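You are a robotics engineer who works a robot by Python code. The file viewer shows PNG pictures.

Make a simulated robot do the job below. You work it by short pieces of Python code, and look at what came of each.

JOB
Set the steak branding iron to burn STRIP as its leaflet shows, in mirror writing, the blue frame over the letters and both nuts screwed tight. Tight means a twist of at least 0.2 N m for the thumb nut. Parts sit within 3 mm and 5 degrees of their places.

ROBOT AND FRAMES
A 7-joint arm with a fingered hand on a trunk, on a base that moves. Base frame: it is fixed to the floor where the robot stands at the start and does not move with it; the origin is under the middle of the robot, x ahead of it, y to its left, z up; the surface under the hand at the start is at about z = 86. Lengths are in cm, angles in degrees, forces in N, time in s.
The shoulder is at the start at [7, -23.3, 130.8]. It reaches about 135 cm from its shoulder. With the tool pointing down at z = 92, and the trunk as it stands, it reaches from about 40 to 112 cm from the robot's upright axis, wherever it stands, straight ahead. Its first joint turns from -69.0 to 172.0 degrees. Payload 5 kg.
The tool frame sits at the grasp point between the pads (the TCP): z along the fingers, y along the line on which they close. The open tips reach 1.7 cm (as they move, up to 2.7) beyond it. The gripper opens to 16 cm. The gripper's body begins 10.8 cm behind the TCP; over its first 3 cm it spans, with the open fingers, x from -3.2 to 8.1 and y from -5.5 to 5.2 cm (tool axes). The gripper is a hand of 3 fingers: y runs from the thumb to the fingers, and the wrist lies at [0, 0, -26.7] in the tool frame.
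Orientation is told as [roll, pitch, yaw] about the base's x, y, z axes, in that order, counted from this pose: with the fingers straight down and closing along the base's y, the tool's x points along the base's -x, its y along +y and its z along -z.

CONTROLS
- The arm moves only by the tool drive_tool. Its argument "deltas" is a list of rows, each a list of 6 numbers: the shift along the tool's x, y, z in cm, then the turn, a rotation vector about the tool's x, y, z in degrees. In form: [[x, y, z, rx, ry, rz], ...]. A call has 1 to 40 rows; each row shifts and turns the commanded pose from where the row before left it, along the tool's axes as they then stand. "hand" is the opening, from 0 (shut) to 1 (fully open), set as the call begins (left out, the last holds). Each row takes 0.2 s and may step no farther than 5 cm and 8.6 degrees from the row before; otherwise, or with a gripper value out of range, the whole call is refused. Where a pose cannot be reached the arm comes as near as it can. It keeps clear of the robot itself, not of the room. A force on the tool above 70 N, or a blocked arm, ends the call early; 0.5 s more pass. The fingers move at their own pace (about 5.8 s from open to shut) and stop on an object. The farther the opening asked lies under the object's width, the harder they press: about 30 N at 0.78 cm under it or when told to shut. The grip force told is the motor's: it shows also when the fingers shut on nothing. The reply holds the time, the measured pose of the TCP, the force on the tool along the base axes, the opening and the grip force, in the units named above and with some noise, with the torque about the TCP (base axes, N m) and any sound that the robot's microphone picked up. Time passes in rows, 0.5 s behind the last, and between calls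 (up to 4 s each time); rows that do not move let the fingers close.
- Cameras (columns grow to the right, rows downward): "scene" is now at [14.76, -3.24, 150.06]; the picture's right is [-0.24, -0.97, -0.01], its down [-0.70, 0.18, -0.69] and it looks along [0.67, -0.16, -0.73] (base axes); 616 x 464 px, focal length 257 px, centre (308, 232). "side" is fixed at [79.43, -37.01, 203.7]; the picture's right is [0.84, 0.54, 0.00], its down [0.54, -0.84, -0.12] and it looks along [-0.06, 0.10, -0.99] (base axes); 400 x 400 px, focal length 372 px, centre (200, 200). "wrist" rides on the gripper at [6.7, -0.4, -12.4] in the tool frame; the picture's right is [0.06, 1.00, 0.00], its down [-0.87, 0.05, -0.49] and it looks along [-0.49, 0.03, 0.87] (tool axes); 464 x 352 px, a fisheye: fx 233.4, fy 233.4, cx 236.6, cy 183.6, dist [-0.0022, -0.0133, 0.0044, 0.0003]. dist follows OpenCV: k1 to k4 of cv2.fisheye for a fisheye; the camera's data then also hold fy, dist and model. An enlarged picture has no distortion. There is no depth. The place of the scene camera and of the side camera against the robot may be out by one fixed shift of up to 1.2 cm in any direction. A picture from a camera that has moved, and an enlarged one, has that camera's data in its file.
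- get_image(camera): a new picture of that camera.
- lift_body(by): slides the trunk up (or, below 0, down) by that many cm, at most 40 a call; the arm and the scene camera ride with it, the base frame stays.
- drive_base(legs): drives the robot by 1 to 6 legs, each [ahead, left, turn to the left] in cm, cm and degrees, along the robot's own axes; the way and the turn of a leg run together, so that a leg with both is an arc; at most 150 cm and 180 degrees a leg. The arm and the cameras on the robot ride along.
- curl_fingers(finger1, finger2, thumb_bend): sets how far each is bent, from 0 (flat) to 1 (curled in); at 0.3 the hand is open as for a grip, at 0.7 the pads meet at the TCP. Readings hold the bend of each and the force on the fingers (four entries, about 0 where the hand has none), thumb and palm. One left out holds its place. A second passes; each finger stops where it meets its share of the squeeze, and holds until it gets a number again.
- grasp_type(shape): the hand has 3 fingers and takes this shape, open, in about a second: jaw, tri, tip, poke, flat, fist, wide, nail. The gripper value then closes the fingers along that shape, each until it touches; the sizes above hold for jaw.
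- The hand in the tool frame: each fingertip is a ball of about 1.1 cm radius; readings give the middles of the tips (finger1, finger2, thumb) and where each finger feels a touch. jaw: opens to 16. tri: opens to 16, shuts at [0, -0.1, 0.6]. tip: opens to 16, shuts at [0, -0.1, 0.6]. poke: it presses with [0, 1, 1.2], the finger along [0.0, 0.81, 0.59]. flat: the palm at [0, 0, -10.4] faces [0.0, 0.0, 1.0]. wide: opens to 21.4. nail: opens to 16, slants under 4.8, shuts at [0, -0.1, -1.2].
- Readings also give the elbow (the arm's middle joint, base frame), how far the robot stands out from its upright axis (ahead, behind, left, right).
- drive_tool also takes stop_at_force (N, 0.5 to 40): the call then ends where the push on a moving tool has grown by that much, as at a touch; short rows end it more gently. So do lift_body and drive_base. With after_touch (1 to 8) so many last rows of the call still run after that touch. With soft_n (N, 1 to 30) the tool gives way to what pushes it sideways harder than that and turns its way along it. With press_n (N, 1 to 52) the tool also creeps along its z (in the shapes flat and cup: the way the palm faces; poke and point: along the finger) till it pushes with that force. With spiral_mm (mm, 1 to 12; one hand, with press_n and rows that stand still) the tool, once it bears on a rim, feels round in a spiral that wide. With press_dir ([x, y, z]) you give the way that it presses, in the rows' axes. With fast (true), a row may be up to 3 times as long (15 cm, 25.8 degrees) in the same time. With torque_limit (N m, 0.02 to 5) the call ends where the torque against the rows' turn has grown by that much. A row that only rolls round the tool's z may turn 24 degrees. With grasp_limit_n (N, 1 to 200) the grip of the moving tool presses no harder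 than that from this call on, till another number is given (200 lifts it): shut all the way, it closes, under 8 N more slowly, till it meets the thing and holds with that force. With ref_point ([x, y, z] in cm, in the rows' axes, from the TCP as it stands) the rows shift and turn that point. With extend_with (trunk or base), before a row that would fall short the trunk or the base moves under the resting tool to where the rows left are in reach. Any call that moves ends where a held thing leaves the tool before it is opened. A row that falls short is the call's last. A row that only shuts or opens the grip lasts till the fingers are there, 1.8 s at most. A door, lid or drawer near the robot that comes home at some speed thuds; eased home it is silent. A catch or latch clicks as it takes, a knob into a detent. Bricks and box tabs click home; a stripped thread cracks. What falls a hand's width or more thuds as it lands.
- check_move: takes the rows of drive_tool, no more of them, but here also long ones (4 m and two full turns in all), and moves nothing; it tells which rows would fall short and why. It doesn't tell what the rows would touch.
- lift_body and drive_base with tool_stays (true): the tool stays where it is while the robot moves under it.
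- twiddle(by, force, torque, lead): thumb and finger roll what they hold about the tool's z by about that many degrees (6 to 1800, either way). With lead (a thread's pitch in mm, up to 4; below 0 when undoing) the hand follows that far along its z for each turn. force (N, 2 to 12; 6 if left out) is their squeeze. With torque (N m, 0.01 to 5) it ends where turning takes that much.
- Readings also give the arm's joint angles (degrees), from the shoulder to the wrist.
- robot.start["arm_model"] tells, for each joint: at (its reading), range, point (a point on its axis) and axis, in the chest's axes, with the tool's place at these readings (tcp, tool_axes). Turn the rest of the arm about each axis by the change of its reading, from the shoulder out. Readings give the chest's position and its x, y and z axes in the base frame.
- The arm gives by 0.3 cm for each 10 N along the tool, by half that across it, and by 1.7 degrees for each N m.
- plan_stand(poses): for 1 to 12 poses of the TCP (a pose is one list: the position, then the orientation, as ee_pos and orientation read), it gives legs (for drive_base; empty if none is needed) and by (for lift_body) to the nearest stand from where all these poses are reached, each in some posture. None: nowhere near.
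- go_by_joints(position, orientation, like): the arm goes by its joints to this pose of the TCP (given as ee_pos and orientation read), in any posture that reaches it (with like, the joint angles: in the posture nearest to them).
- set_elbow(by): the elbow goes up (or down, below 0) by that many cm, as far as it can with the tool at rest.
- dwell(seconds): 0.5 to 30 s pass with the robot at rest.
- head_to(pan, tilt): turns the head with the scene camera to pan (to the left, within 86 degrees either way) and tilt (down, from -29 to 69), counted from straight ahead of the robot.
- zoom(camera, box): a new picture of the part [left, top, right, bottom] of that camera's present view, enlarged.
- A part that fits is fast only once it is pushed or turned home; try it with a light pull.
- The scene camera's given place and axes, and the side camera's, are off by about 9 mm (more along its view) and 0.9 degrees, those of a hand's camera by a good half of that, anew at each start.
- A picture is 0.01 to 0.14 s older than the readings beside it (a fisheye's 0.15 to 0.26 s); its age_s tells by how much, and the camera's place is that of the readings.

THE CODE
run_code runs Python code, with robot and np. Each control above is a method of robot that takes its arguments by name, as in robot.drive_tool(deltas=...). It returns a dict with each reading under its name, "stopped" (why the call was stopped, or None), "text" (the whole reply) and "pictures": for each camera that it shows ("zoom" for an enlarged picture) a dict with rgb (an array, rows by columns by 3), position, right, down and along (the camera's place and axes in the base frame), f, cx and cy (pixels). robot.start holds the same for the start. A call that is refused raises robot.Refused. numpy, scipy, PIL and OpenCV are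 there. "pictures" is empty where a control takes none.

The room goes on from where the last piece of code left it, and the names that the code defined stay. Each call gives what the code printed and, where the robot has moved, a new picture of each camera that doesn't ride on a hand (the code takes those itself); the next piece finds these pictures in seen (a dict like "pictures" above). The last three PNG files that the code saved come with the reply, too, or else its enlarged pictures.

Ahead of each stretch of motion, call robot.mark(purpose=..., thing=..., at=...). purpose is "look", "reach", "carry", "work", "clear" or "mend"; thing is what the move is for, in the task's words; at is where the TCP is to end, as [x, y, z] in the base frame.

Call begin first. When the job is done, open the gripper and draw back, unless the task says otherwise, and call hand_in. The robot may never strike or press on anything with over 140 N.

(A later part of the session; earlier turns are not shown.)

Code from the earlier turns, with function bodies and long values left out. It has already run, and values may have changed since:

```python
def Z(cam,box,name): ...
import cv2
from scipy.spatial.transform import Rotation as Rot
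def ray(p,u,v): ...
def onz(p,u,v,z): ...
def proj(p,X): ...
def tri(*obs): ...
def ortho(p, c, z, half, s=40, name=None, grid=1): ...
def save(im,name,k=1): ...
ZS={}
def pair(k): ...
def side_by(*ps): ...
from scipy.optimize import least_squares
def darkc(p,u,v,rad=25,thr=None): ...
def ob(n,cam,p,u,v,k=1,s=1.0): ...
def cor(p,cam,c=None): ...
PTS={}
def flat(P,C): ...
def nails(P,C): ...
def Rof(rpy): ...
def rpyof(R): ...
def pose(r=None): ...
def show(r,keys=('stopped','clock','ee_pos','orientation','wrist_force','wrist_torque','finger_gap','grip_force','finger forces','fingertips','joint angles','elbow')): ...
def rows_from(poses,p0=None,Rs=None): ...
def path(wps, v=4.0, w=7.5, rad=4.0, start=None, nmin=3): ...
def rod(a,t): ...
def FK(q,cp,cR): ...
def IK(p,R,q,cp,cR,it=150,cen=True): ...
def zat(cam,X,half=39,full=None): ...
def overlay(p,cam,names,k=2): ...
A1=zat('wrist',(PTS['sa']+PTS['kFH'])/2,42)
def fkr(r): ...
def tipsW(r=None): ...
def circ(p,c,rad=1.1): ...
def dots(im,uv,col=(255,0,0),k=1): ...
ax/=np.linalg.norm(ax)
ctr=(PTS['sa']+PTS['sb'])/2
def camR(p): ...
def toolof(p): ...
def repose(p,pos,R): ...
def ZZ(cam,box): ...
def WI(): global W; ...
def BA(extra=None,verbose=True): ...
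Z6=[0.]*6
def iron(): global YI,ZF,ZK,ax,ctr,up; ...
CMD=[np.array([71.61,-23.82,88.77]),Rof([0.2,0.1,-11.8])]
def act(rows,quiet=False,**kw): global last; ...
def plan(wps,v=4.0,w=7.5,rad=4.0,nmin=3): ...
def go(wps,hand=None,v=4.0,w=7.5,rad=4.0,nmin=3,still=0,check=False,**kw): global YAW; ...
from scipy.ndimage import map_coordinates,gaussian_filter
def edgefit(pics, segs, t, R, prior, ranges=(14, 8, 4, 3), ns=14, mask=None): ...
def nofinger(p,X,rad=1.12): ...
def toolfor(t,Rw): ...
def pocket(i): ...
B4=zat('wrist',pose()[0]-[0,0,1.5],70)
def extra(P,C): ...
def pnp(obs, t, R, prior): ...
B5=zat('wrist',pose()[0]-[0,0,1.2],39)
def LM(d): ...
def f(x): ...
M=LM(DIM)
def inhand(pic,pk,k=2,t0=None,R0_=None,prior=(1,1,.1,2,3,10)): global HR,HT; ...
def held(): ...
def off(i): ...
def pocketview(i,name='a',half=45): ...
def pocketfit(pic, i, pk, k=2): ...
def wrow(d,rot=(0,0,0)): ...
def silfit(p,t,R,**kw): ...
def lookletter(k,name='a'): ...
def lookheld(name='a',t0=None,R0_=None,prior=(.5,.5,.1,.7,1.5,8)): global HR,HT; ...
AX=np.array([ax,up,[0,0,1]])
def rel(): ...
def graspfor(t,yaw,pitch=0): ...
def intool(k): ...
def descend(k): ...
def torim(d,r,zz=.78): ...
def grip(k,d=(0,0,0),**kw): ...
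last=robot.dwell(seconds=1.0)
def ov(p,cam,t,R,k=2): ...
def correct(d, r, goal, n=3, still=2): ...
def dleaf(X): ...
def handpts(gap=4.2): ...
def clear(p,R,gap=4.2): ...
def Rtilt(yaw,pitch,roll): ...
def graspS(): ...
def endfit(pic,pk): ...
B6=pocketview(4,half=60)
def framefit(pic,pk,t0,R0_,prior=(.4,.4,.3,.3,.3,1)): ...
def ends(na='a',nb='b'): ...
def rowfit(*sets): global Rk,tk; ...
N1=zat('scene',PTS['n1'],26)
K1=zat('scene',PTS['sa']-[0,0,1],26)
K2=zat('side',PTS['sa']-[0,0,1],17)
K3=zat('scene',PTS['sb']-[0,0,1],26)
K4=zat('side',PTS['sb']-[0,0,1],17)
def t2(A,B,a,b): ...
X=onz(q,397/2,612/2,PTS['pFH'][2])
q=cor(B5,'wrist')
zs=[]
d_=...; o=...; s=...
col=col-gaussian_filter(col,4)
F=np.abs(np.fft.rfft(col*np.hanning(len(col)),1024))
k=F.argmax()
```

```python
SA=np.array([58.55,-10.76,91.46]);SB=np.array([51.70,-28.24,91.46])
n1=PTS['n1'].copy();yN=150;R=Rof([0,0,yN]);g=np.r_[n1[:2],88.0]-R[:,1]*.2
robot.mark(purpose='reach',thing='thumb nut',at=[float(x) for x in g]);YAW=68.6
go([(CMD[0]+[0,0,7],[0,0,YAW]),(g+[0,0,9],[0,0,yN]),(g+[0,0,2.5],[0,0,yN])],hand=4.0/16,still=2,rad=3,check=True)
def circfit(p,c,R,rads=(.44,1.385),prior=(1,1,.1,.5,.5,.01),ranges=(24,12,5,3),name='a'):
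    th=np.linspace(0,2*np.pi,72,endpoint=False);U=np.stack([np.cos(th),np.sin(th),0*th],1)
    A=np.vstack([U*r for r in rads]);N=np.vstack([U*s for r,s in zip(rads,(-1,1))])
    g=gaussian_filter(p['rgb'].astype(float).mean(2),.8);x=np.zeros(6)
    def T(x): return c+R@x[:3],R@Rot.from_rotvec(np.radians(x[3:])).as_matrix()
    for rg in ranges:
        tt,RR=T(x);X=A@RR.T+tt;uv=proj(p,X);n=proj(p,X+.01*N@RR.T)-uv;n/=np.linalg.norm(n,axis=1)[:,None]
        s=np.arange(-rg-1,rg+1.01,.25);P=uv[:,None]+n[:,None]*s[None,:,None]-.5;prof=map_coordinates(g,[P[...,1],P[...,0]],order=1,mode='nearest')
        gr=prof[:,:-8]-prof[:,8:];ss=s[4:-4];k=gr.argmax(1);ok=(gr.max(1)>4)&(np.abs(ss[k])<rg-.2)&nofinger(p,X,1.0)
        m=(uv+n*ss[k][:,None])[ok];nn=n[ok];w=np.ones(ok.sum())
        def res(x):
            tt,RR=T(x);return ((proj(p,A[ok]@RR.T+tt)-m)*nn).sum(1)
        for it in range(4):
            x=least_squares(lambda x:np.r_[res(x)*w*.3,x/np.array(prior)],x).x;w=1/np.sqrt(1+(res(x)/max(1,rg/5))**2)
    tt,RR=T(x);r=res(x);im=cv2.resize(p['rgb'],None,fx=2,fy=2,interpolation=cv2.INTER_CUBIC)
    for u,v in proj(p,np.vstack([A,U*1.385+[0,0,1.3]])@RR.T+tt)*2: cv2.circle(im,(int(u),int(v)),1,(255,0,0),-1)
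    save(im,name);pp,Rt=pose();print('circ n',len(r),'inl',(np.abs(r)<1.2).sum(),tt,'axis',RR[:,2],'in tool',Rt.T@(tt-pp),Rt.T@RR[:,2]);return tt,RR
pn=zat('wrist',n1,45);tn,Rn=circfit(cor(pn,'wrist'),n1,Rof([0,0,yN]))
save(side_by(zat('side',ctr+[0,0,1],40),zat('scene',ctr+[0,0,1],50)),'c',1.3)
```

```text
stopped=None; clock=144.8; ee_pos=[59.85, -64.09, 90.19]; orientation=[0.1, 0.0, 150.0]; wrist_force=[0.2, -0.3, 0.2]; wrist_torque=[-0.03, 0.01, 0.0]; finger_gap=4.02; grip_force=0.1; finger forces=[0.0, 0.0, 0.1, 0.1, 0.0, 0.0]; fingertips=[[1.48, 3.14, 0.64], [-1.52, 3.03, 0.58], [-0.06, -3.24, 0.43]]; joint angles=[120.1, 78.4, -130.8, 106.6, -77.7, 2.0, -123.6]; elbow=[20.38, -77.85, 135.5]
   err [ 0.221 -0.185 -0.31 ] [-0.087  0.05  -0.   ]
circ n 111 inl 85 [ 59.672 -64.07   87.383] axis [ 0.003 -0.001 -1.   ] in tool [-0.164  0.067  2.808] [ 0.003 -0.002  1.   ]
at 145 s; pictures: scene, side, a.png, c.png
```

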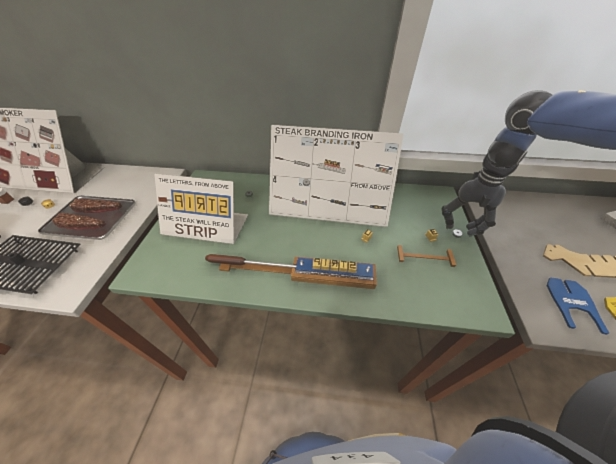

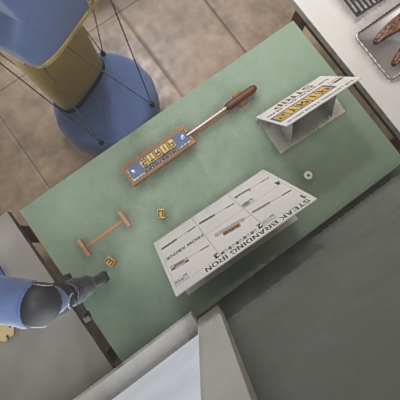

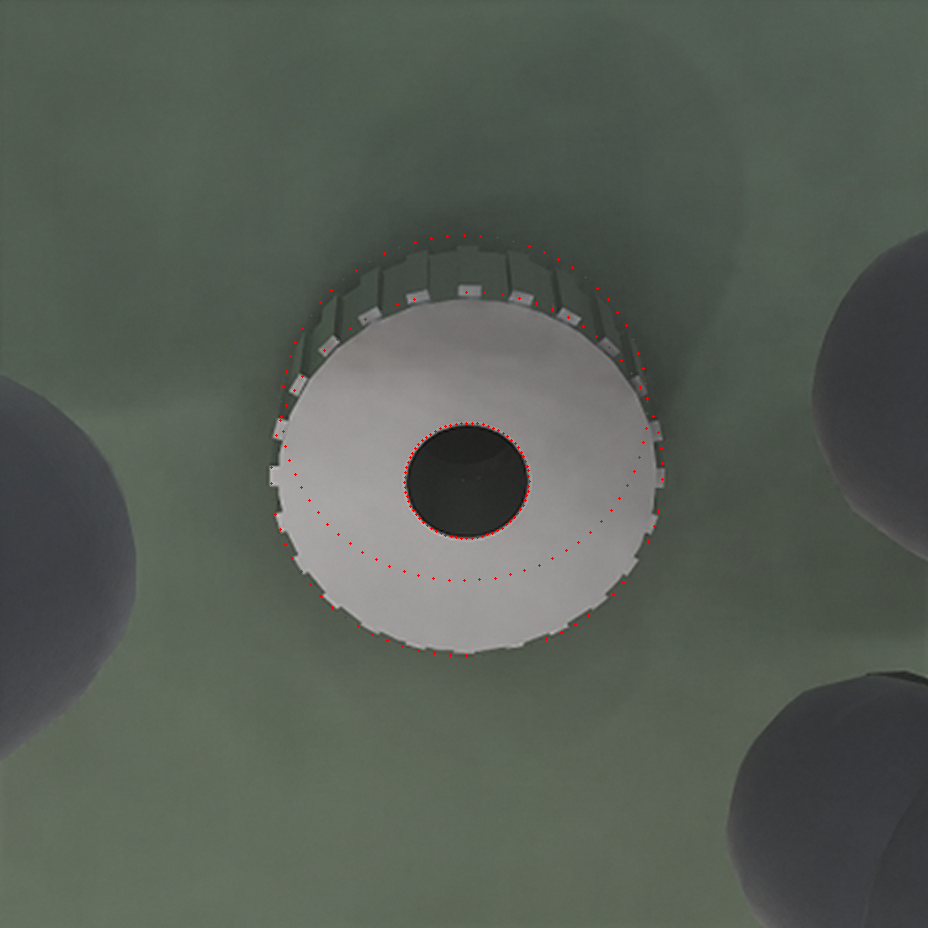

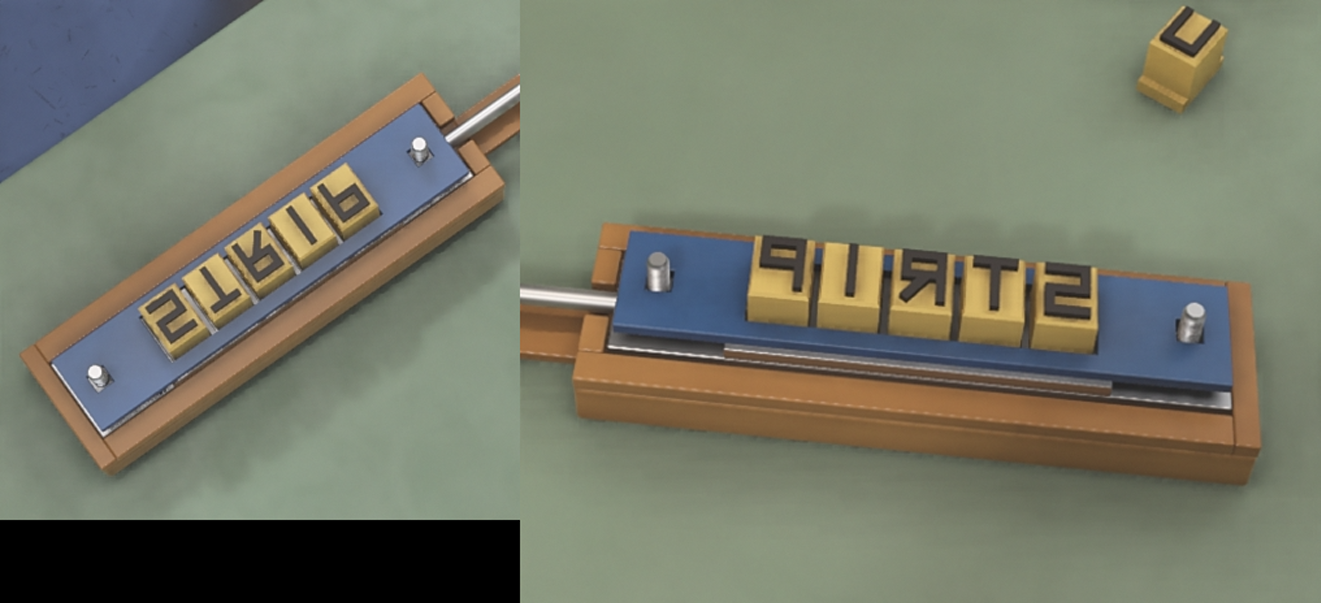

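```python
pp,Rt=pose();d=Rt.T@(tn-pp)-[0,.15,0]
act([[d[0]*.5,d[1]*.5,.3,0,0,0],[d[0]*.5,d[1]*.5,.5,0,0,0],[0,0,.5,0,0,0],[0,0,.4,0,0,0],[0,0,.25,0,0,0]]+[[0,0,.12,0,0,0]]*8,stop_at_force=2.5)
pn=zat('wrist',tn,45);tn,Rn=circfit(cor(pn,'wrist'),tn,Rof([0,0,yN]),rads=(.435,1.36))
save(zat('scene',tn,35)['rgb'],'b',1.5)
```

```text
stopped=stopped in row 11: the force on the tool changed by as much as was asked; the commanded pose now lies on the row's line, as far along as the tool got; clock=147.6; ee_pos=[59.8, -63.75, 87.86]; orientation=[0.0, 0.0, 150.0]; wrist_force=[0.9, 1.0, 0.2]; wrist_torque=[-0.01, 0.02, -0.02]; finger_gap=4.02; grip_force=0.1; finger forces=[0.1, 0.1, 0.0, 0.2, 0.0, 0.0]; fingertips=[[1.48, 3.14, 0.64], [-1.52, 3.03, 0.58], [-0.06, -3.24, 0.43]]; joint angles=[115.3, 78.4, -128.2, 106.4, -75.9, 0.6, -123.5]; elbow=[20.79, -77.39, 134.81]
   err [0. 0. 0.] [0. 0. 0.]
circ n 135 inl 108 [ 59.678 -64.022  87.241] axis [ 0.003 -0.001 -1.   ] in tool [0.031 0.297 0.619] [ 0.003 -0.001  1.   ]
at 148 s; pictures: scene, side, a.png, b.png
```

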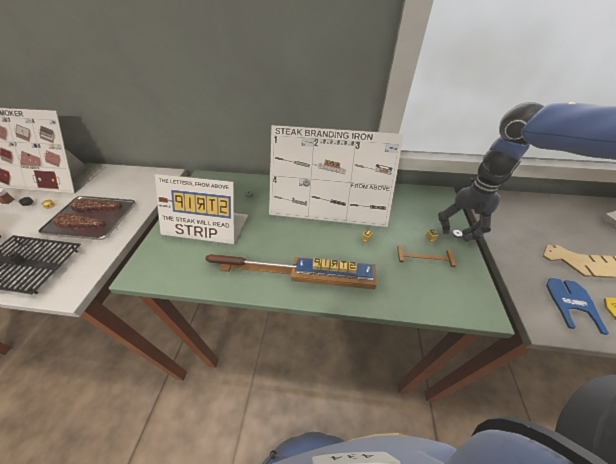

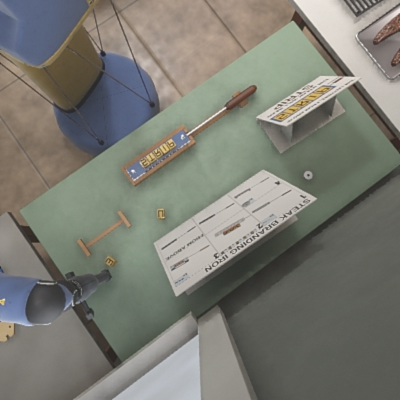

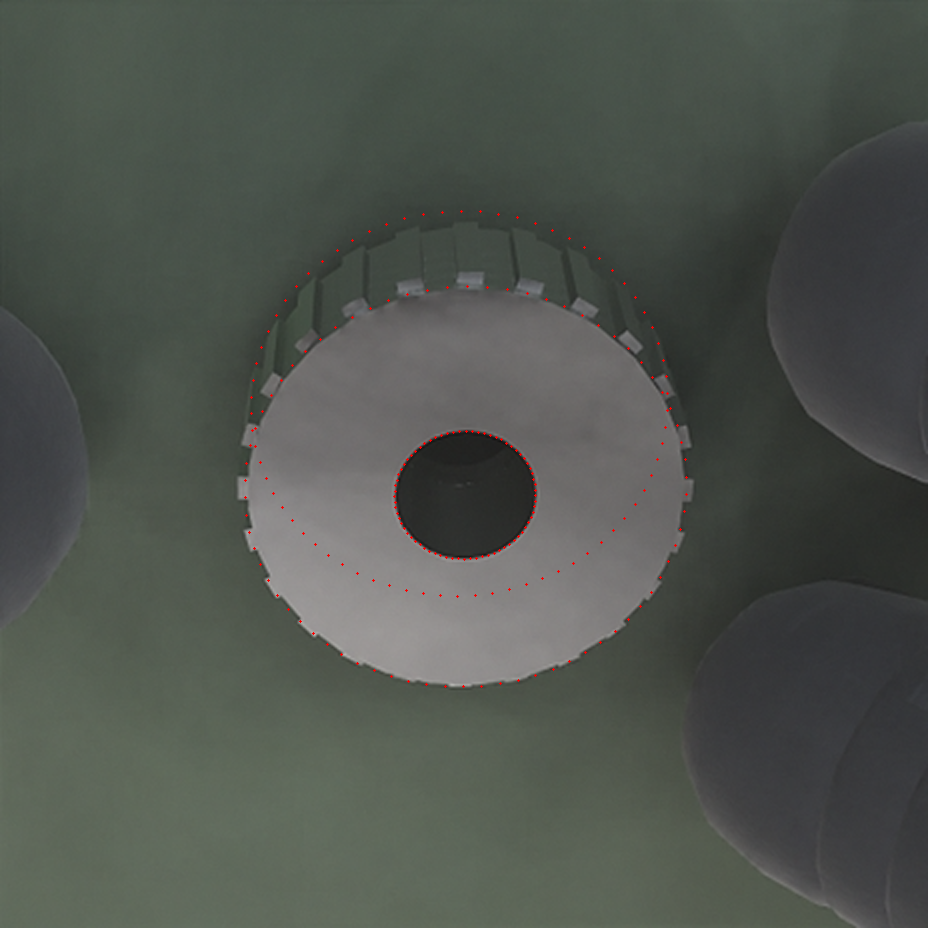

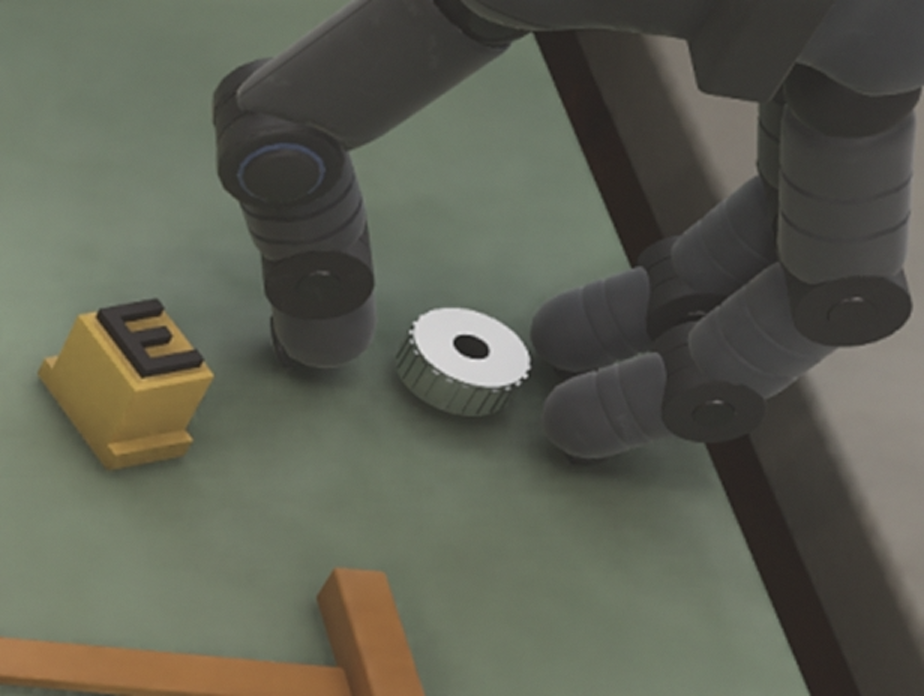

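```python
act([Z6]*8,hand=0.,grasp_limit_n=8);print(last.get('touch'))
pn=zat('wrist',tn,45);tn,Rn=circfit(cor(pn,'wrist'),tn,Rof([0,0,yN]),rads=(.435,1.36),prior=(1,1,.1,2,2,.01))
save(zat('scene',tn,35)['rgb'],'b',1.5)
```

```text
stopped=None; clock=150.7; ee_pos=[59.8, -63.74, 87.87]; orientation=[0.0, 0.0, 150.0]; wrist_force=[0.8, 0.5, 0.8]; wrist_torque=[0.0, -0.03, -0.02]; finger_gap=1.76; grip_force=8.2; finger forces=[4.1, 2.2, 0.0, 0.0, 6.4, 0.1]; fingertips=[[1.48, 1.81, 0.67], [-1.53, 1.89, 0.58], [0.01, -2.07, 0.46]]; joint angles=[115.4, 78.5, -128.2, 106.4, -75.9, 0.6, -123.6]; elbow=[20.69, -77.88, 134.98]
   err [0.   0.01 0.01] [0. 0. 0.]
[[0.91, 1.34, 0.68], [-0.8, 1.24, 0.67], [0.0, -1.1, 0.49]]
circ n 111 inl 100 [ 59.693 -63.905  87.237] axis [-0.009  0.011 -1.   ] in tool [-0.011  0.196  0.633] [-0.013 -0.005  1.   ]
at 151 s; pictures: scene, side, a.png, b.png
```

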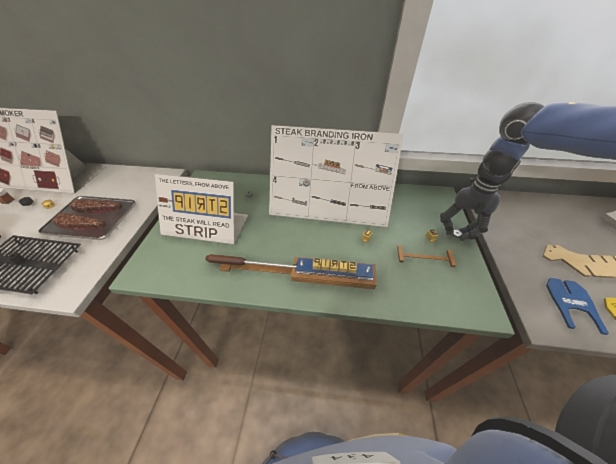

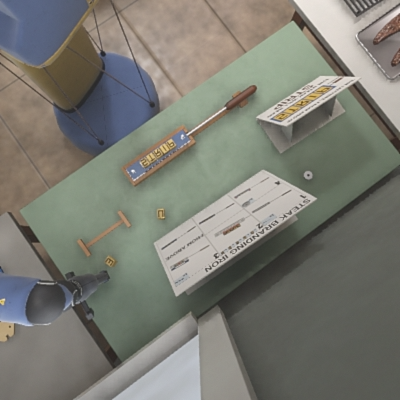

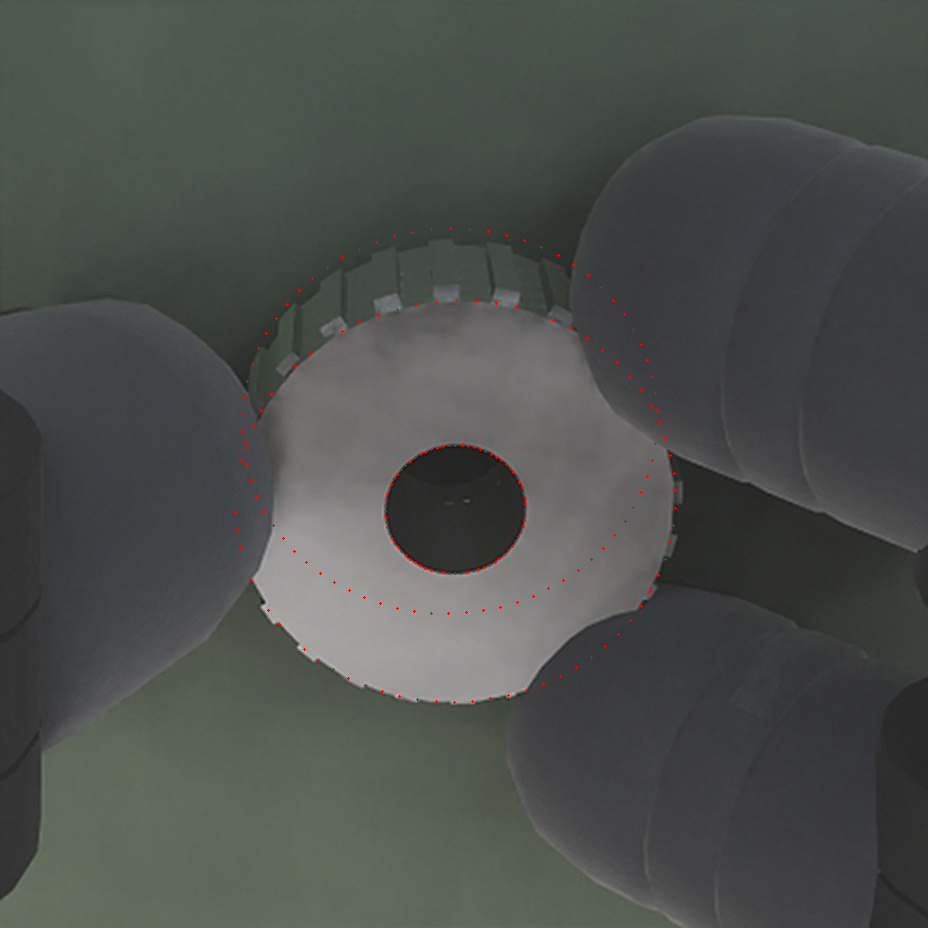

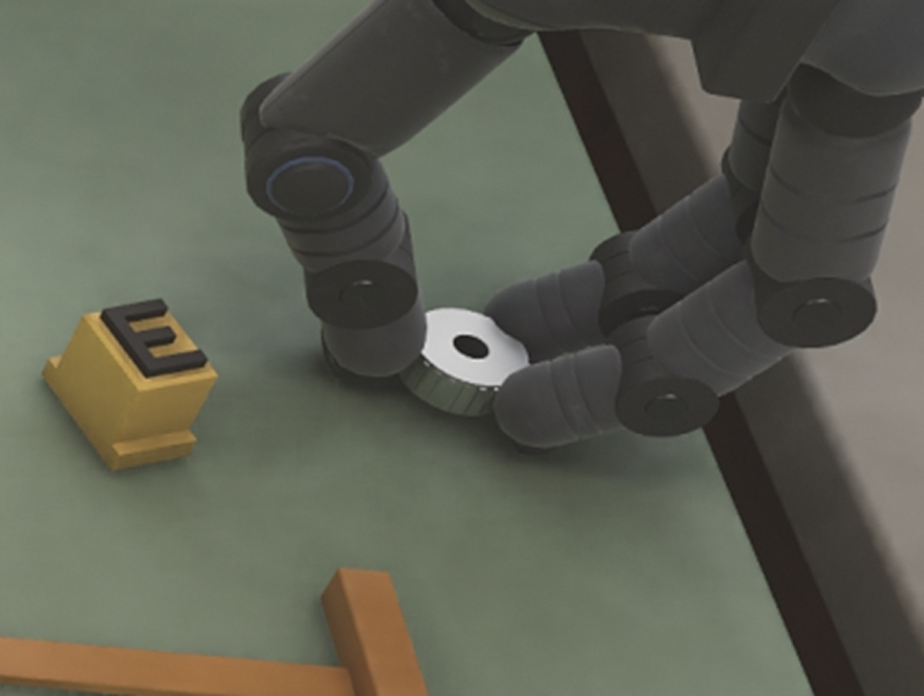

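```python
pp,Rt=pose();NT=Rt.T@(tn-pp)
y1=232;R=Rof([0,0,y1]);g=np.r_[SB[:2],94.1]-R@np.r_[NT[:2],0]
robot.mark(purpose='carry',thing='thumb nut',at=[float(x) for x in g-[0,0,1.2]])
act([[0,0,-.4,0,0,0],[0,0,-.8,0,0,0],[0,0,-.8,0,0,0]])
pp,Rt=pose();pn=zat('wrist',pp+Rt@NT,45);tn,Rn=circfit(cor(pn,'wrist'),pp+Rt@NT,Rt,rads=(.435,1.36),prior=(1,1,.1,2,2,.01))
if np.linalg.norm(Rt.T@(tn-pp)-NT)<.2 and last['finger forces'][4]>4:
    YAW=150
    go([(np.r_[CMD[0][:2],97],[0,0,155]),(g+[0,0,3.5],[0,0,y1]),(g,[0,0,y1])],still=2,rad=3,v=3.5,check=True)
    pp,Rt=pose();pn=zat('wrist',pp+Rt@(NT+[0,0,1.2]),50);tn,Rn=circfit(cor(pn,'wrist'),pp+Rt@NT,Rt,rads=(.435,1.36),prior=(1,1,.1,2,2,.01))
    print(proj(cor(pn,'wrist'),SB)*2)
    save(side_by(zat('side',SB+[0,0,1],20),zat('scene',SB+[0,0,1],30)),'b',1.3);save(WI()['rgb'],'c',2)
```

```text
stopped=None; clock=151.6; ee_pos=[59.79, -63.79, 89.74]; orientation=[0.0, 0.1, 150.0]; wrist_force=[-0.1, -0.2, -0.6]; wrist_torque=[0.03, -0.01, 0.0]; finger_gap=1.7; grip_force=8.5; finger forces=[4.0, 2.4, 0.0, 0.1, 6.5, 0.0]; fingertips=[[1.5, 1.88, 0.62], [-1.53, 1.89, 0.58], [0.01, -1.98, 0.55]]; joint angles=[116.5, 78.9, -126.9, 107.0, -78.2, 1.2, -123.4]; elbow=[20.47, -77.94, 134.85]
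   err [-0.01 -0.04 -0.12] [-0.05  -0.087 -0.   ]
circ n 111 inl 98 [ 59.686 -63.966  89.092] axis [-0.009  0.014 -1.   ] in tool [-0.004  0.204  0.648] [-0.016 -0.007  1.   ]
stopped=None; clock=155.3; ee_pos=[51.38, -28.13, 94.17]; orientation=[-0.3, 0.0, -127.7]; wrist_force=[0.0, 0.3, -0.4]; wrist_torque=[-0.02, 0.0, -0.01]; finger_gap=1.68; grip_force=8.4; finger forces=[4.1, 2.4, 0.0, 0.0, 6.6, 0.1]; fingertips=[[1.5, 1.88, 0.62], [-1.53, 1.89, 0.58], [0.01, -1.98, 0.55]]; joint angles=[117.3, 52.6, -125.8, 138.2, -69.1, 1.1, -151.7]; elbow=[40.65, -66.3, 145.78]
   err [-0.172 -0.019  0.07 ] [0.184 0.237 0.3  ]
circ n 114 inl 104 [ 51.542 -28.26   93.526] axis [-0.014 -0.    -1.   ] in tool [-0.004  0.211  0.642] [-0.009 -0.006  1.   ]
[[465.18  410.593]]
at 155 s; pictures: scene, side, a.png, b.png, c.png
```

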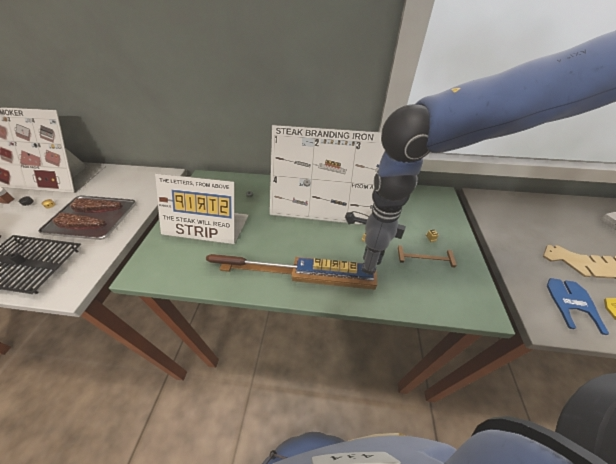

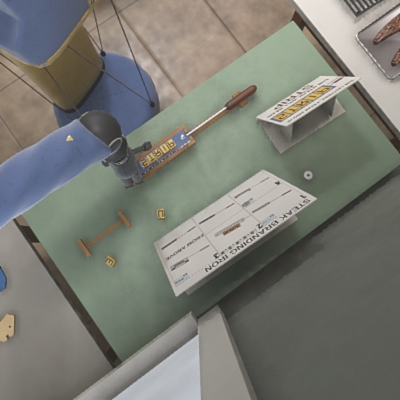

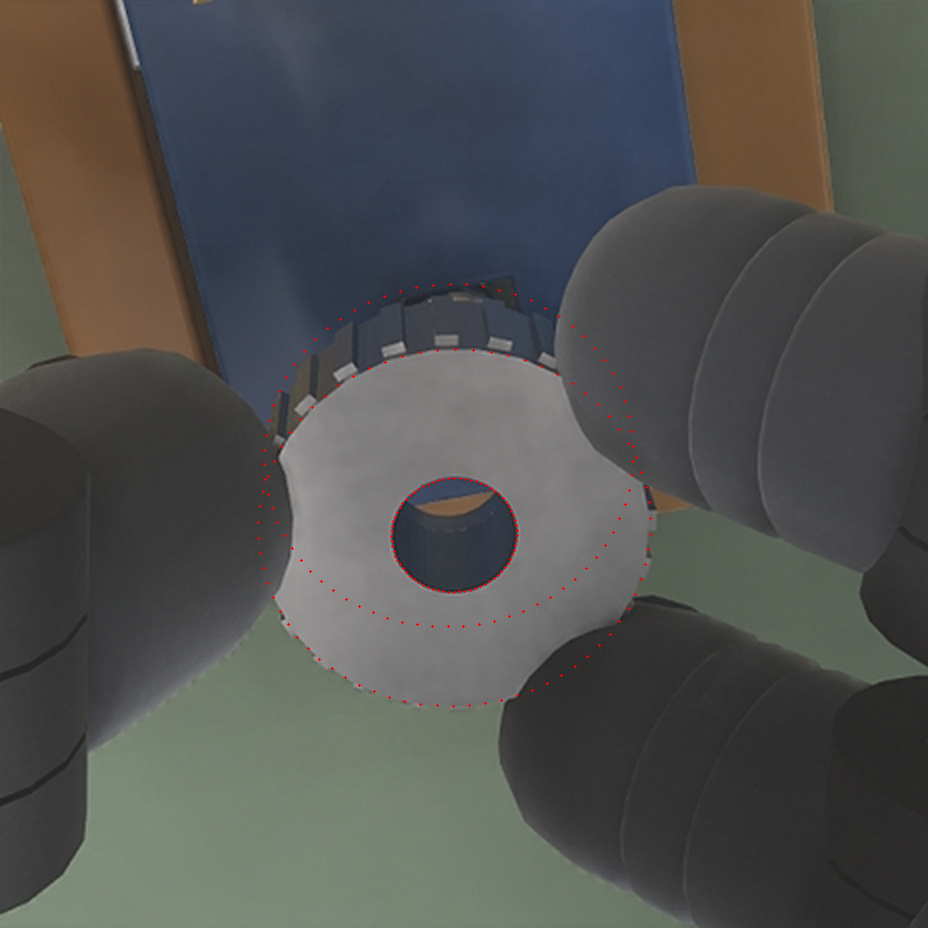

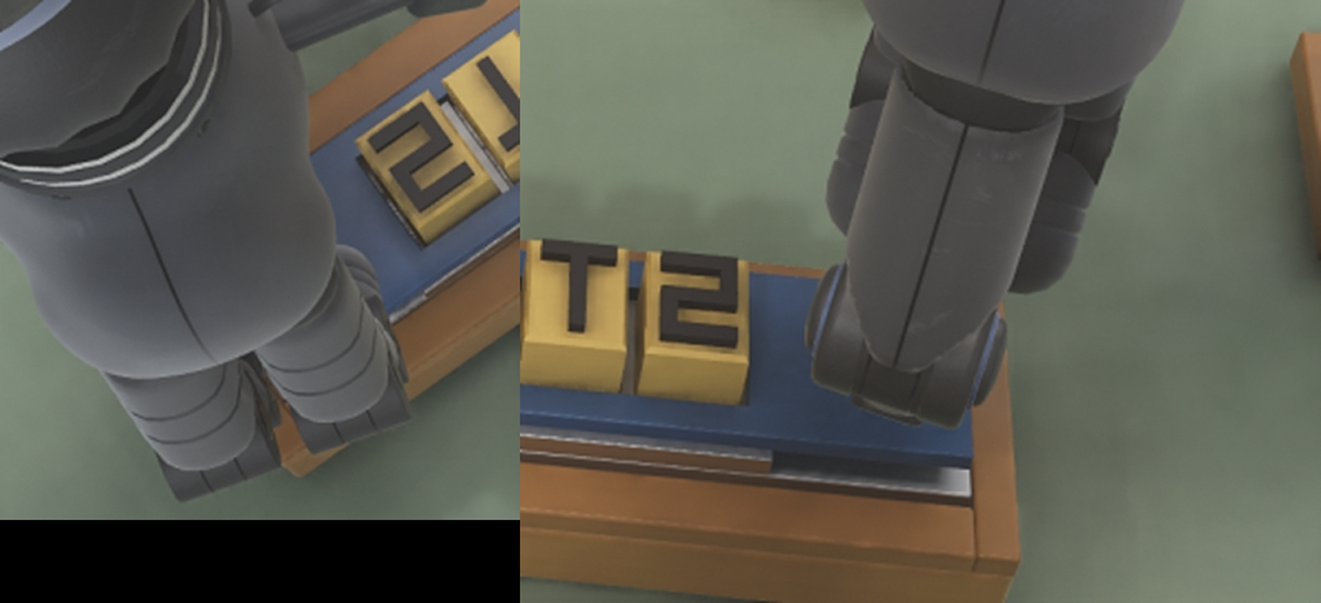

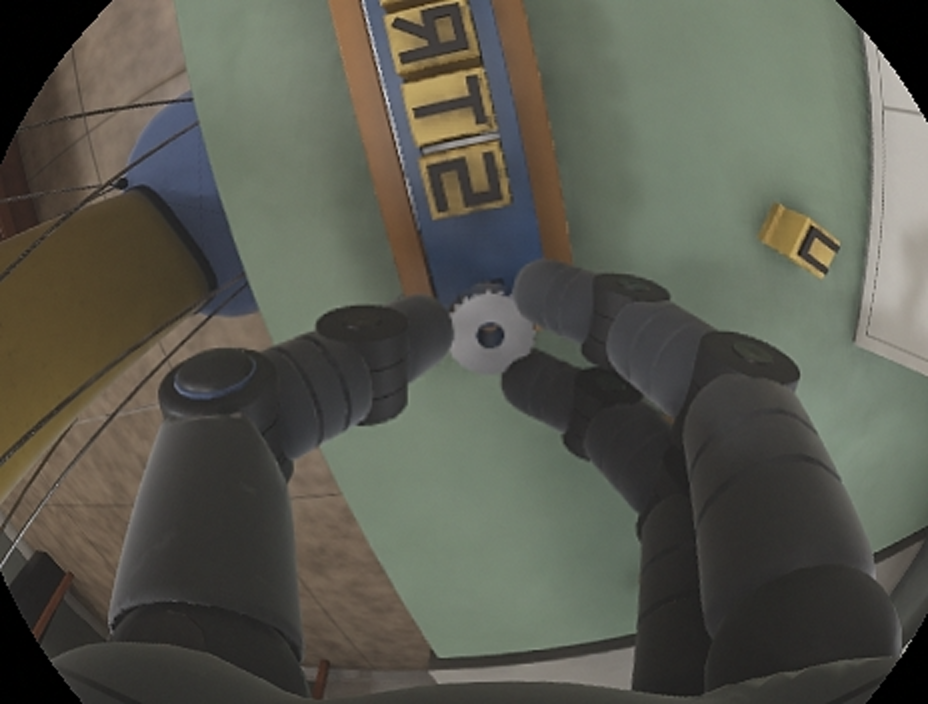

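```python
IC=np.r_[((SA+SB)/2)[:2],ZF+1.0];YI2=np.degrees(np.arctan2(*(SA-SB)[[1,0]]));RI=Rof([0,0,YI2]);print(IC,YI2)
def rowview(X,half=50,name='a'):
    p=zat('wrist',X,half);q=cor(p,'wrist');im=cv2.resize(p['rgb'],None,fx=2,fy=2,interpolation=cv2.INTER_CUBIC);im=np.clip(im*1.3,0,255).astype(np.uint8)
    for j in range(5):
        for n in ('t1','t2','t3','t4'):
            u,v=proj(q,IC+RI@(np.array(M[n])+[2.5*j-5,0,1.0]))[0]*2
            if 0<u<928 and 0<v<928: cv2.circle(im,(int(u),int(v)),2,(255,0,0),-1);print(j,n,round(u),round(v),end='; ')
    print();save(im,name);return p
G1=rowview(SB+ax*4.2,60)
q=cor(K4,'side');s0=onz(q,194,195,91.46)
print([ (RI.T@(onz(q,u,v,91.44)-s0)).round(2) for u,v in [(891-616,543-464),(946-616,501-464),(942-616,615-464),(996-616,576-464)]])
```

```text
[ 55.125 -19.5    89.882] 68.60095782035631
2 t2 208 47; 3 t1 563 304; 3 t2 288 370; 3 t3 221 99; 3 t4 517 21; 4 t1 609 586; 4 t2 355 641; 4 t3 299 414; 4 t4 570 349; 
[array([-3.47,  1.29,  0.02]), array([-5.27,  1.36,  0.02]), array([-3.44, -1.06,  0.02]), array([-5.17, -1.04,  0.02])]
at 155 s; pictures: a.png
```

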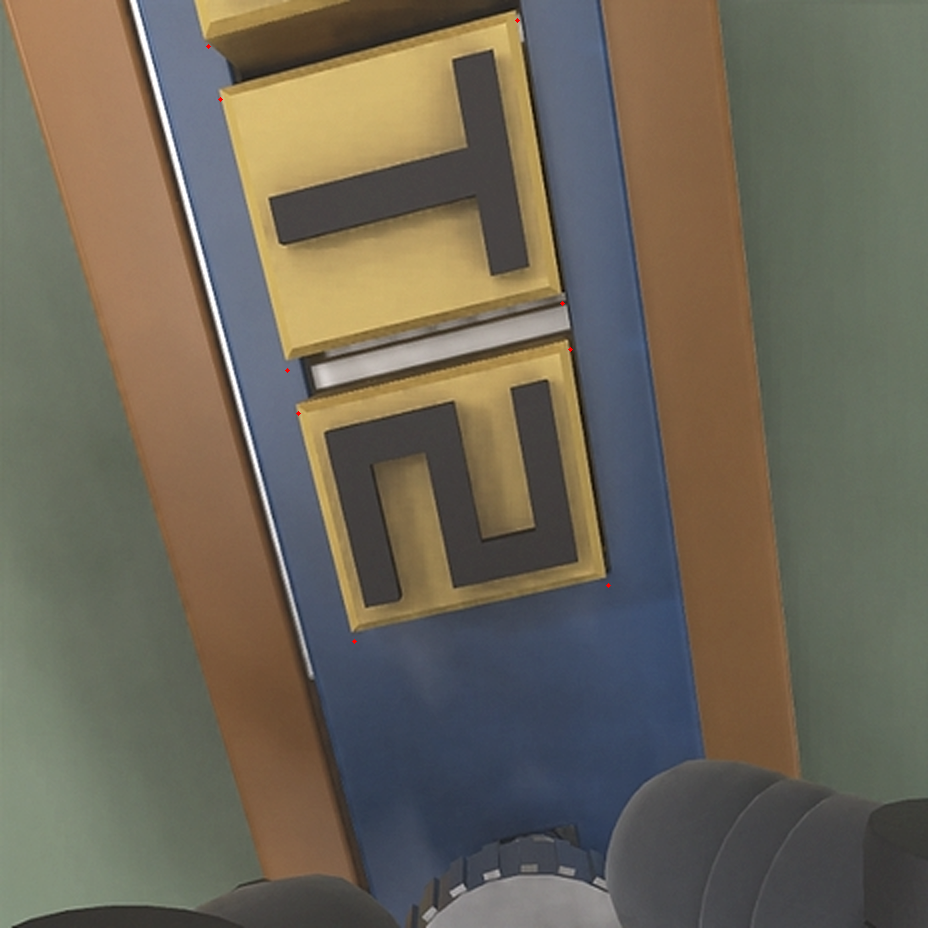

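```python
def rowpose(p,pk):
    t,R=pnp([(cor(p,'wrist'),np.array(M[n])+[2.5*j-5,0,1.0],u/2,v/2) for (j,n),(u,v) in pk.items()],IC,RI,(.3,.3,.3,.2,.2,.2));print('row shift',AX@(t-IC),rpyof(R)-[0,0,YI2]);return t,R
t,R=rowpose(G1,{(2,'t2'):(207,37),(3,'t1'):(562,293),(3,'t2'):(287,360),(3,'t3'):(220,90),(3,'t4'):(517,12),(4,'t1'):(607,576),(4,'t2'):(353,632),(4,'t3'):(296,404),(4,'t4'):(568,340)})
st=t+R@[9.39,0,-1.58];nb=tn+Rn[:,2]*1.2;print(st,nb,st-nb)
mv=st-nb-0.03*pose()[1][:,0]
act([wrow(mv*[.6,.6,.15]),wrow(mv*[.4,.4,.3]),wrow(mv*[0,0,.25]),wrow(mv*[0,0,.15])]+[wrow([0,0,-.1])]*14,stop_at_force=3)
def looknut(half=50):
    global tn,Rn,NT
    pp,Rt=pose();pn=zat('wrist',pp+Rt@(NT+[0,0,.5]),half);tn,Rn=circfit(cor(pn,'wrist'),pp+Rt@NT,Rt,rads=(.435,1.36),prior=(1,1,.2,2,2,.01));NT=Rt.T@(tn-pp);return pn
pn=looknut();save(WI()['rgb'],'c',2)
```

```text
pnp res [ 0.1 -0.  -0.4  0.7 -0.1  0.2  0.  -0.4 -0.7 -0.4 -0.1  0.3  0.3 -0.1
  0.8  0.   0.3 -0.1]
row shift [ 0.077  0.004 -0.075] [ 0.01   0.009 -0.047]
[ 51.724 -28.169  91.388] [ 51.525 -28.26   92.327] [ 0.199  0.091 -0.938]
stopped=stopped in row 17: the force on the tool changed by as much as was asked; the commanded pose now lies on the row's line, as far along as the tool got; clock=159.2; ee_pos=[51.47, -28.08, 92.47]; orientation=[-0.3, 0.1, -127.7]; wrist_force=[-0.5, -2.0, 1.6]; wrist_torque=[0.01, -0.03, 0.0]; finger_gap=1.6; grip_force=8.2; finger forces=[4.5, 3.6, 0.0, 0.0, 6.7, 0.0]; fingertips=[[1.51, 1.82, 0.75], [-1.53, 1.89, 0.58], [0.01, -1.98, 0.55]]; joint angles=[115.7, 52.1, -127.0, 137.5, -67.8, -1.1, -152.2]; elbow=[41.38, -65.64, 144.88]
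   err [0. 0. 0.] [0. 0. 0.]
circ n 104 inl 98 [ 51.609 -28.285  91.749] axis [-0.002  0.008 -1.   ] in tool [-0.078  0.239  0.72 ] [ 0.003 -0.001  1.   ]
at 159 s; pictures: scene, side, a.png, c.png
```

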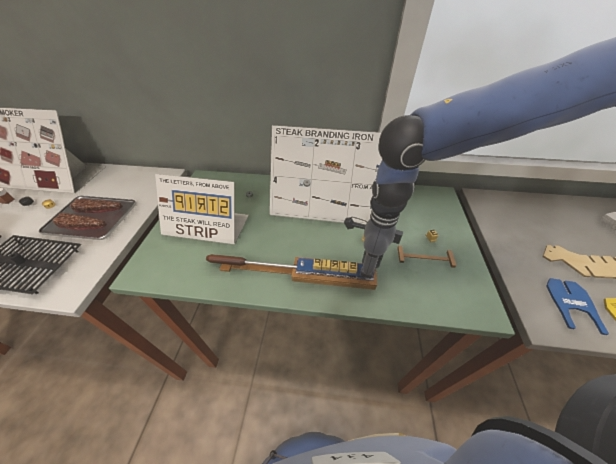

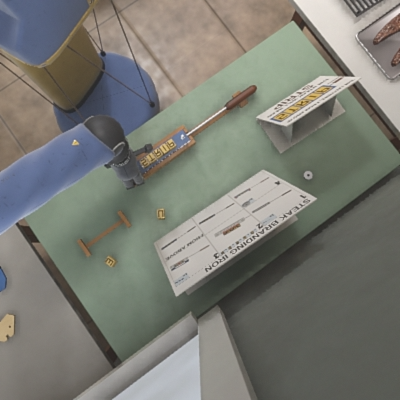

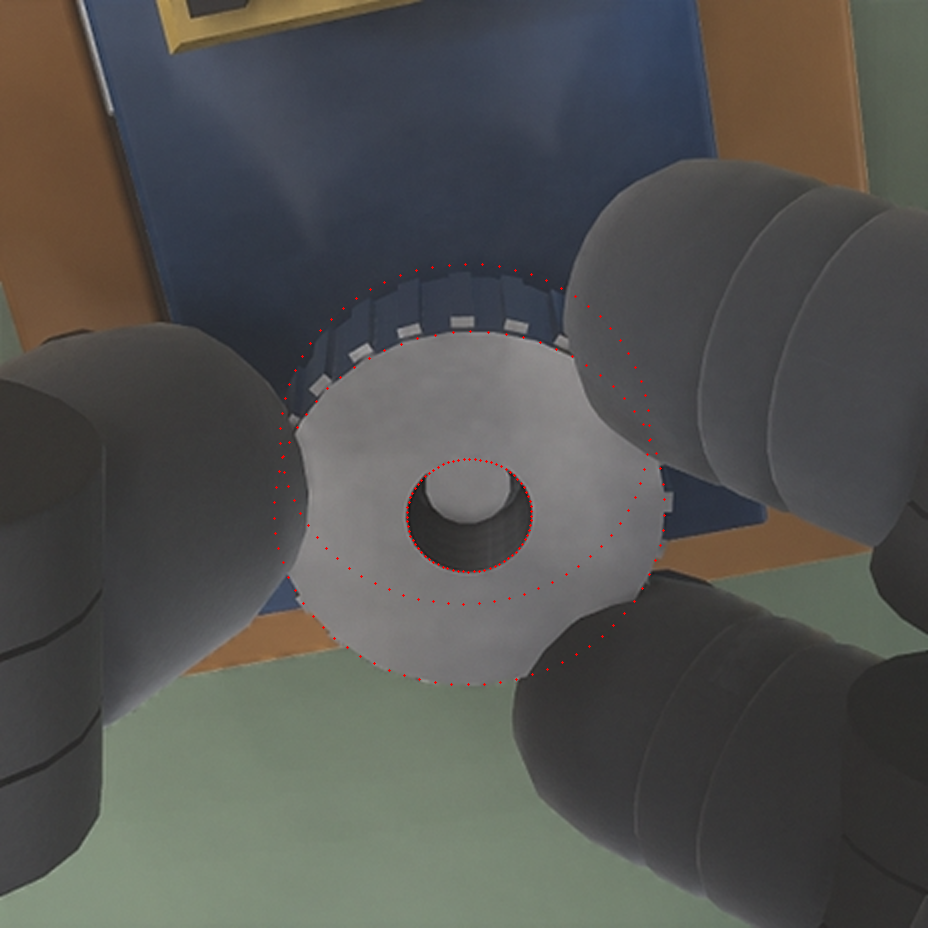

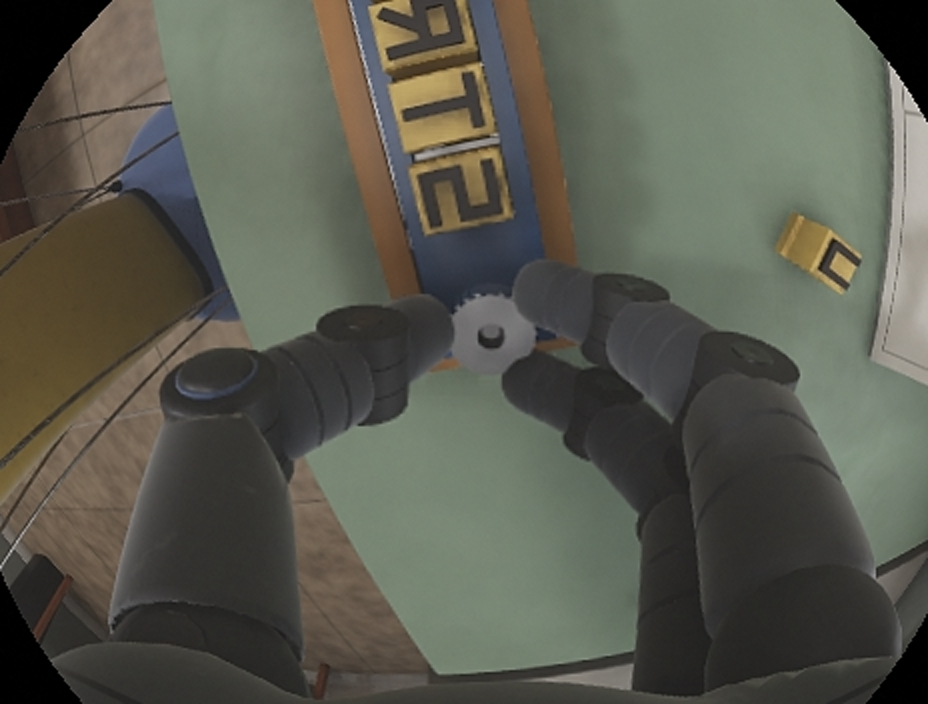

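```python
def tipmodel(o):
    P=[]
    def cap(a,b,r0,r1): P.extend([tuple(np.array(a)+(np.array(b)-a)*s)+(r0+(r1-r0)*s,) for s in np.linspace(0,1,10)])
    th=np.linspace(0,2*np.pi,16,endpoint=False)
    for x in (-1.5,1.5):
        t_,j=np.array([x,1.85+o,.62]),np.array([x,3.85+.8*o,-1.05]);cap(t_,j,1.0,1.05)
        u=(t_-j)/np.linalg.norm(t_-j);n=np.array([0,u[2],-u[1]])
        P.extend([tuple(t_+n*1.1+u*a_+[b_,0,0])+(.08,) for a_ in(-.2,.2,.65) for b_ in(-.45,0,.45)])
        P.extend([(x+w_,j[1]+1.05*np.cos(a_),j[2]+1.05*np.sin(a_),0) for a_ in th for w_ in(-1.1,0,1.1)])
    t_,j=np.array([0,-2.0-o,.52]),np.array([0,-3.4-.8*o,-1.8]);cap(t_,j,1.1,1.2)
    u=(t_-j)/np.linalg.norm(t_-j);n=np.array([0,-u[2],u[1]])
    P.extend([tuple(t_+n*1.2+u*a_+[b_,0,0])+(.08,) for a_ in(-.2,.2,.65) for b_ in(-.45,0,.45)])
    return np.array(P)
def dbox(X,lo,hi): return np.linalg.norm(np.maximum(0,np.maximum(np.array(lo)-X,X-np.array(hi))),axis=1)
def lclear(a,ztcp,o,side=1):
    # a: turn (deg, about tool z) from the pose square to the iron; letters on the tool's side*x
    H=tipmodel(o);X=(H[:,:3]-[0,.2,0])@rod([0,0,1],np.radians(a)).T;X=np.stack([side*X[:,0],X[:,1],ztcp-X[:,2]],1)
    return (np.minimum(dbox(X,(3.3,-1.3,89),(15,1.3,91.45)),dbox(X,(3.6,-1.05,89),(15,1.05,91.8)))-H[:,3]).min()
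for z in (92.5,92.2,91.85):
    for o in (0,.5):
        print(z,o,[(a_,round(lclear(a_,z,o),2)) for a_ in (-90,-70,-60,-50,-40,-30,-20,-10,0,20,40,50,60,70,90)].__str__().replace('np.float64',''))
```

```text
92.5 0 [(-90, (0.36)), (-70, (0.06)), (-60, (0.03)), (-50, (0.04)), (-40, (0.11)), (-30, (0.22)), (-20, (0.39)), (-10, (0.6)), (0, (0.88)), (20, (1.61)), (40, (0.9)), (50, (0.59)), (60, (0.13)), (70, (0.0)), (90, (0.0))]
92.5 0.5 [(-90, (0.09)), (-70, (-0.22)), (-60, (-0.24)), (-50, (-0.21)), (-40, (-0.12)), (-30, (0.02)), (-20, (0.25)), (-10, (0.61)), (0, (1.04)), (20, (1.63)), (40, (0.72)), (50, (0.31)), (60, (-0.0)), (70, (-0.17)), (90, (-0.3))]
92.2 0 [(-90, (0.14)), (-70, (-0.17)), (-60, (-0.19)), (-50, (-0.16)), (-40, (-0.06)), (-30, (0.07)), (-20, (0.27)), (-10, (0.54)), (0, (0.84)), (20, (1.57)), (40, (0.81)), (50, (0.47)), (60, (0.11)), (70, (-0.06)), (90, (-0.08))]
92.2 0.5 [(-90, (-0.13)), (-70, (-0.44)), (-60, (-0.46)), (-50, (-0.41)), (-40, (-0.3)), (-30, (-0.13)), (-20, (0.18)), (-10, (0.56)), (0, (0.99)), (20, (1.59)), (40, (0.66)), (50, (0.22)), (60, (-0.13)), (70, (-0.32)), (90, (-0.46))]
91.85 0 [(-90, (-0.12)), (-70, (-0.42)), (-60, (-0.45)), (-50, (-0.4)), (-40, (-0.29)), (-30, (-0.11)), (-20, (0.18)), (-10, (0.52)), (0, (0.83)), (20, (1.55)), (40, (0.72)), (50, (0.34)), (60, (0.05)), (70, (-0.1)), (90, (-0.24))]
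91.85 0.5 [(-90, (-0.38)), (-70, (-0.7)), (-60, (-0.71)), (-50, (-0.64)), (-40, (-0.52)), (-30, (-0.26)), (-20, (0.15)), (-10, (0.55)), (0, (0.99)), (20, (1.58)), (40, (0.61)), (50, (0.13)), (60, (-0.29)), (70, (-0.49)), (90, (-0.64))]
at 159 s; pictures: none, as the robot has not moved
```

```python
robot.mark(purpose='work',thing='thumb nut',at=[float(x) for x in CMD[0]])
def depth(pn):
    # how far the stud's tip lies under the nut's top, from the hole and the tip as the wrist camera sees them
    im=cv2.resize(pn['rgb'],None,fx=2,fy=2,interpolation=cv2.INTER_CUBIC);q=cor(pn,'wrist')
    th=np.linspace(0,2*np.pi,90,endpoint=False);U=np.stack([np.cos(th),np.sin(th),0*th],1)@Rn.T
    g=gaussian_filter(pn['rgb'].astype(float).mean(2),.7);best=[]
    for dz in np.arange(-.5,1.0,.01):
        c=tn+Rn[:,2]*dz;a_,b_=proj(q,c+U*.27)-.5,proj(q,c+U*.33)-.5
        X=c+U*.33;o=q['position'];hit=o+(X-o)*(((tn-o)@Rn[:,2])/((X-o)@Rn[:,2]))[:,None]
        vis=(np.linalg.norm(hit-tn,axis=1)<.40)|(dz<0)
        best.append(((map_coordinates(g,a_.T[::-1],order=1)-map_coordinates(g,b_.T[::-1],order=1))[vis].sum(),dz))
    return round(max(best)[1],2)
print('tip under top',depth(pn))
try:
    act([Z6,[0,0,0,0,0,10],[0,0,0,0,0,14],[0,0,0,0,0,10],Z6],press_n=4,ref_point=[-0.03,0.22,0.],torque_limit=0.12)
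except robot.Refused as e: print(e)
print(last['text'][-400:])
pn=looknut();print('tip under top',depth(pn))
```

```text
tip under top 0.49
stopped=None; clock=160.5; ee_pos=[51.69, -27.99, 92.33]; orientation=[-0.3, -0.2, -161.8]; wrist_force=[0.6, 0.0, 1.9]; wrist_torque=[-0.07, 0.02, 0.0]; finger_gap=1.6; grip_force=8.1; finger forces=[5.6, 2.9, 0.0, 0.0, 7.4, 0.0]; fingertips=[[1.51, 1.82, 0.75], [-1.53, 1.89, 0.58], [0.01, -1.98, 0.55]]; joint angles=[114.1, 52.6, -124.9, 137.2, -69.2, -1.0, -118.2]; elbow=[41.28, -66.08, 143.96]
   err [0. 0. 0.] [0. 0. 0.]
.1, 52.6, -124.9, 137.2, -69.2, -1.0, -118.2]
elbow: [41.28, -66.08, 143.96]
joints allow a turn about the tool's z of: [290.0, -50.0]
trunk travel left (down, up): [-70.0, 24.0]
robot x, y, heading: [0.02, 0.21, 0.0]
stands out: [60.4, 28.0, 28.0, 76.1]
chest position: [0.55, -0.51, 130.94]
chest axes: [[1.0, 0.0, -0.0035], [0.0, 1.0, 0.0046], [0.0035, -0.0046, 1.0]]
head pan, tilt: [-14.1, 46.4]
circ n 103 inl 99 [ 51.679 -28.228  91.607] axis [-0.003  0.007 -1.   ] in tool [-0.082  0.227  0.722] [ 0.003 -0.003  1.   ]
tip under top 0.49
at 161 s; pictures: scene, side, a.png
```

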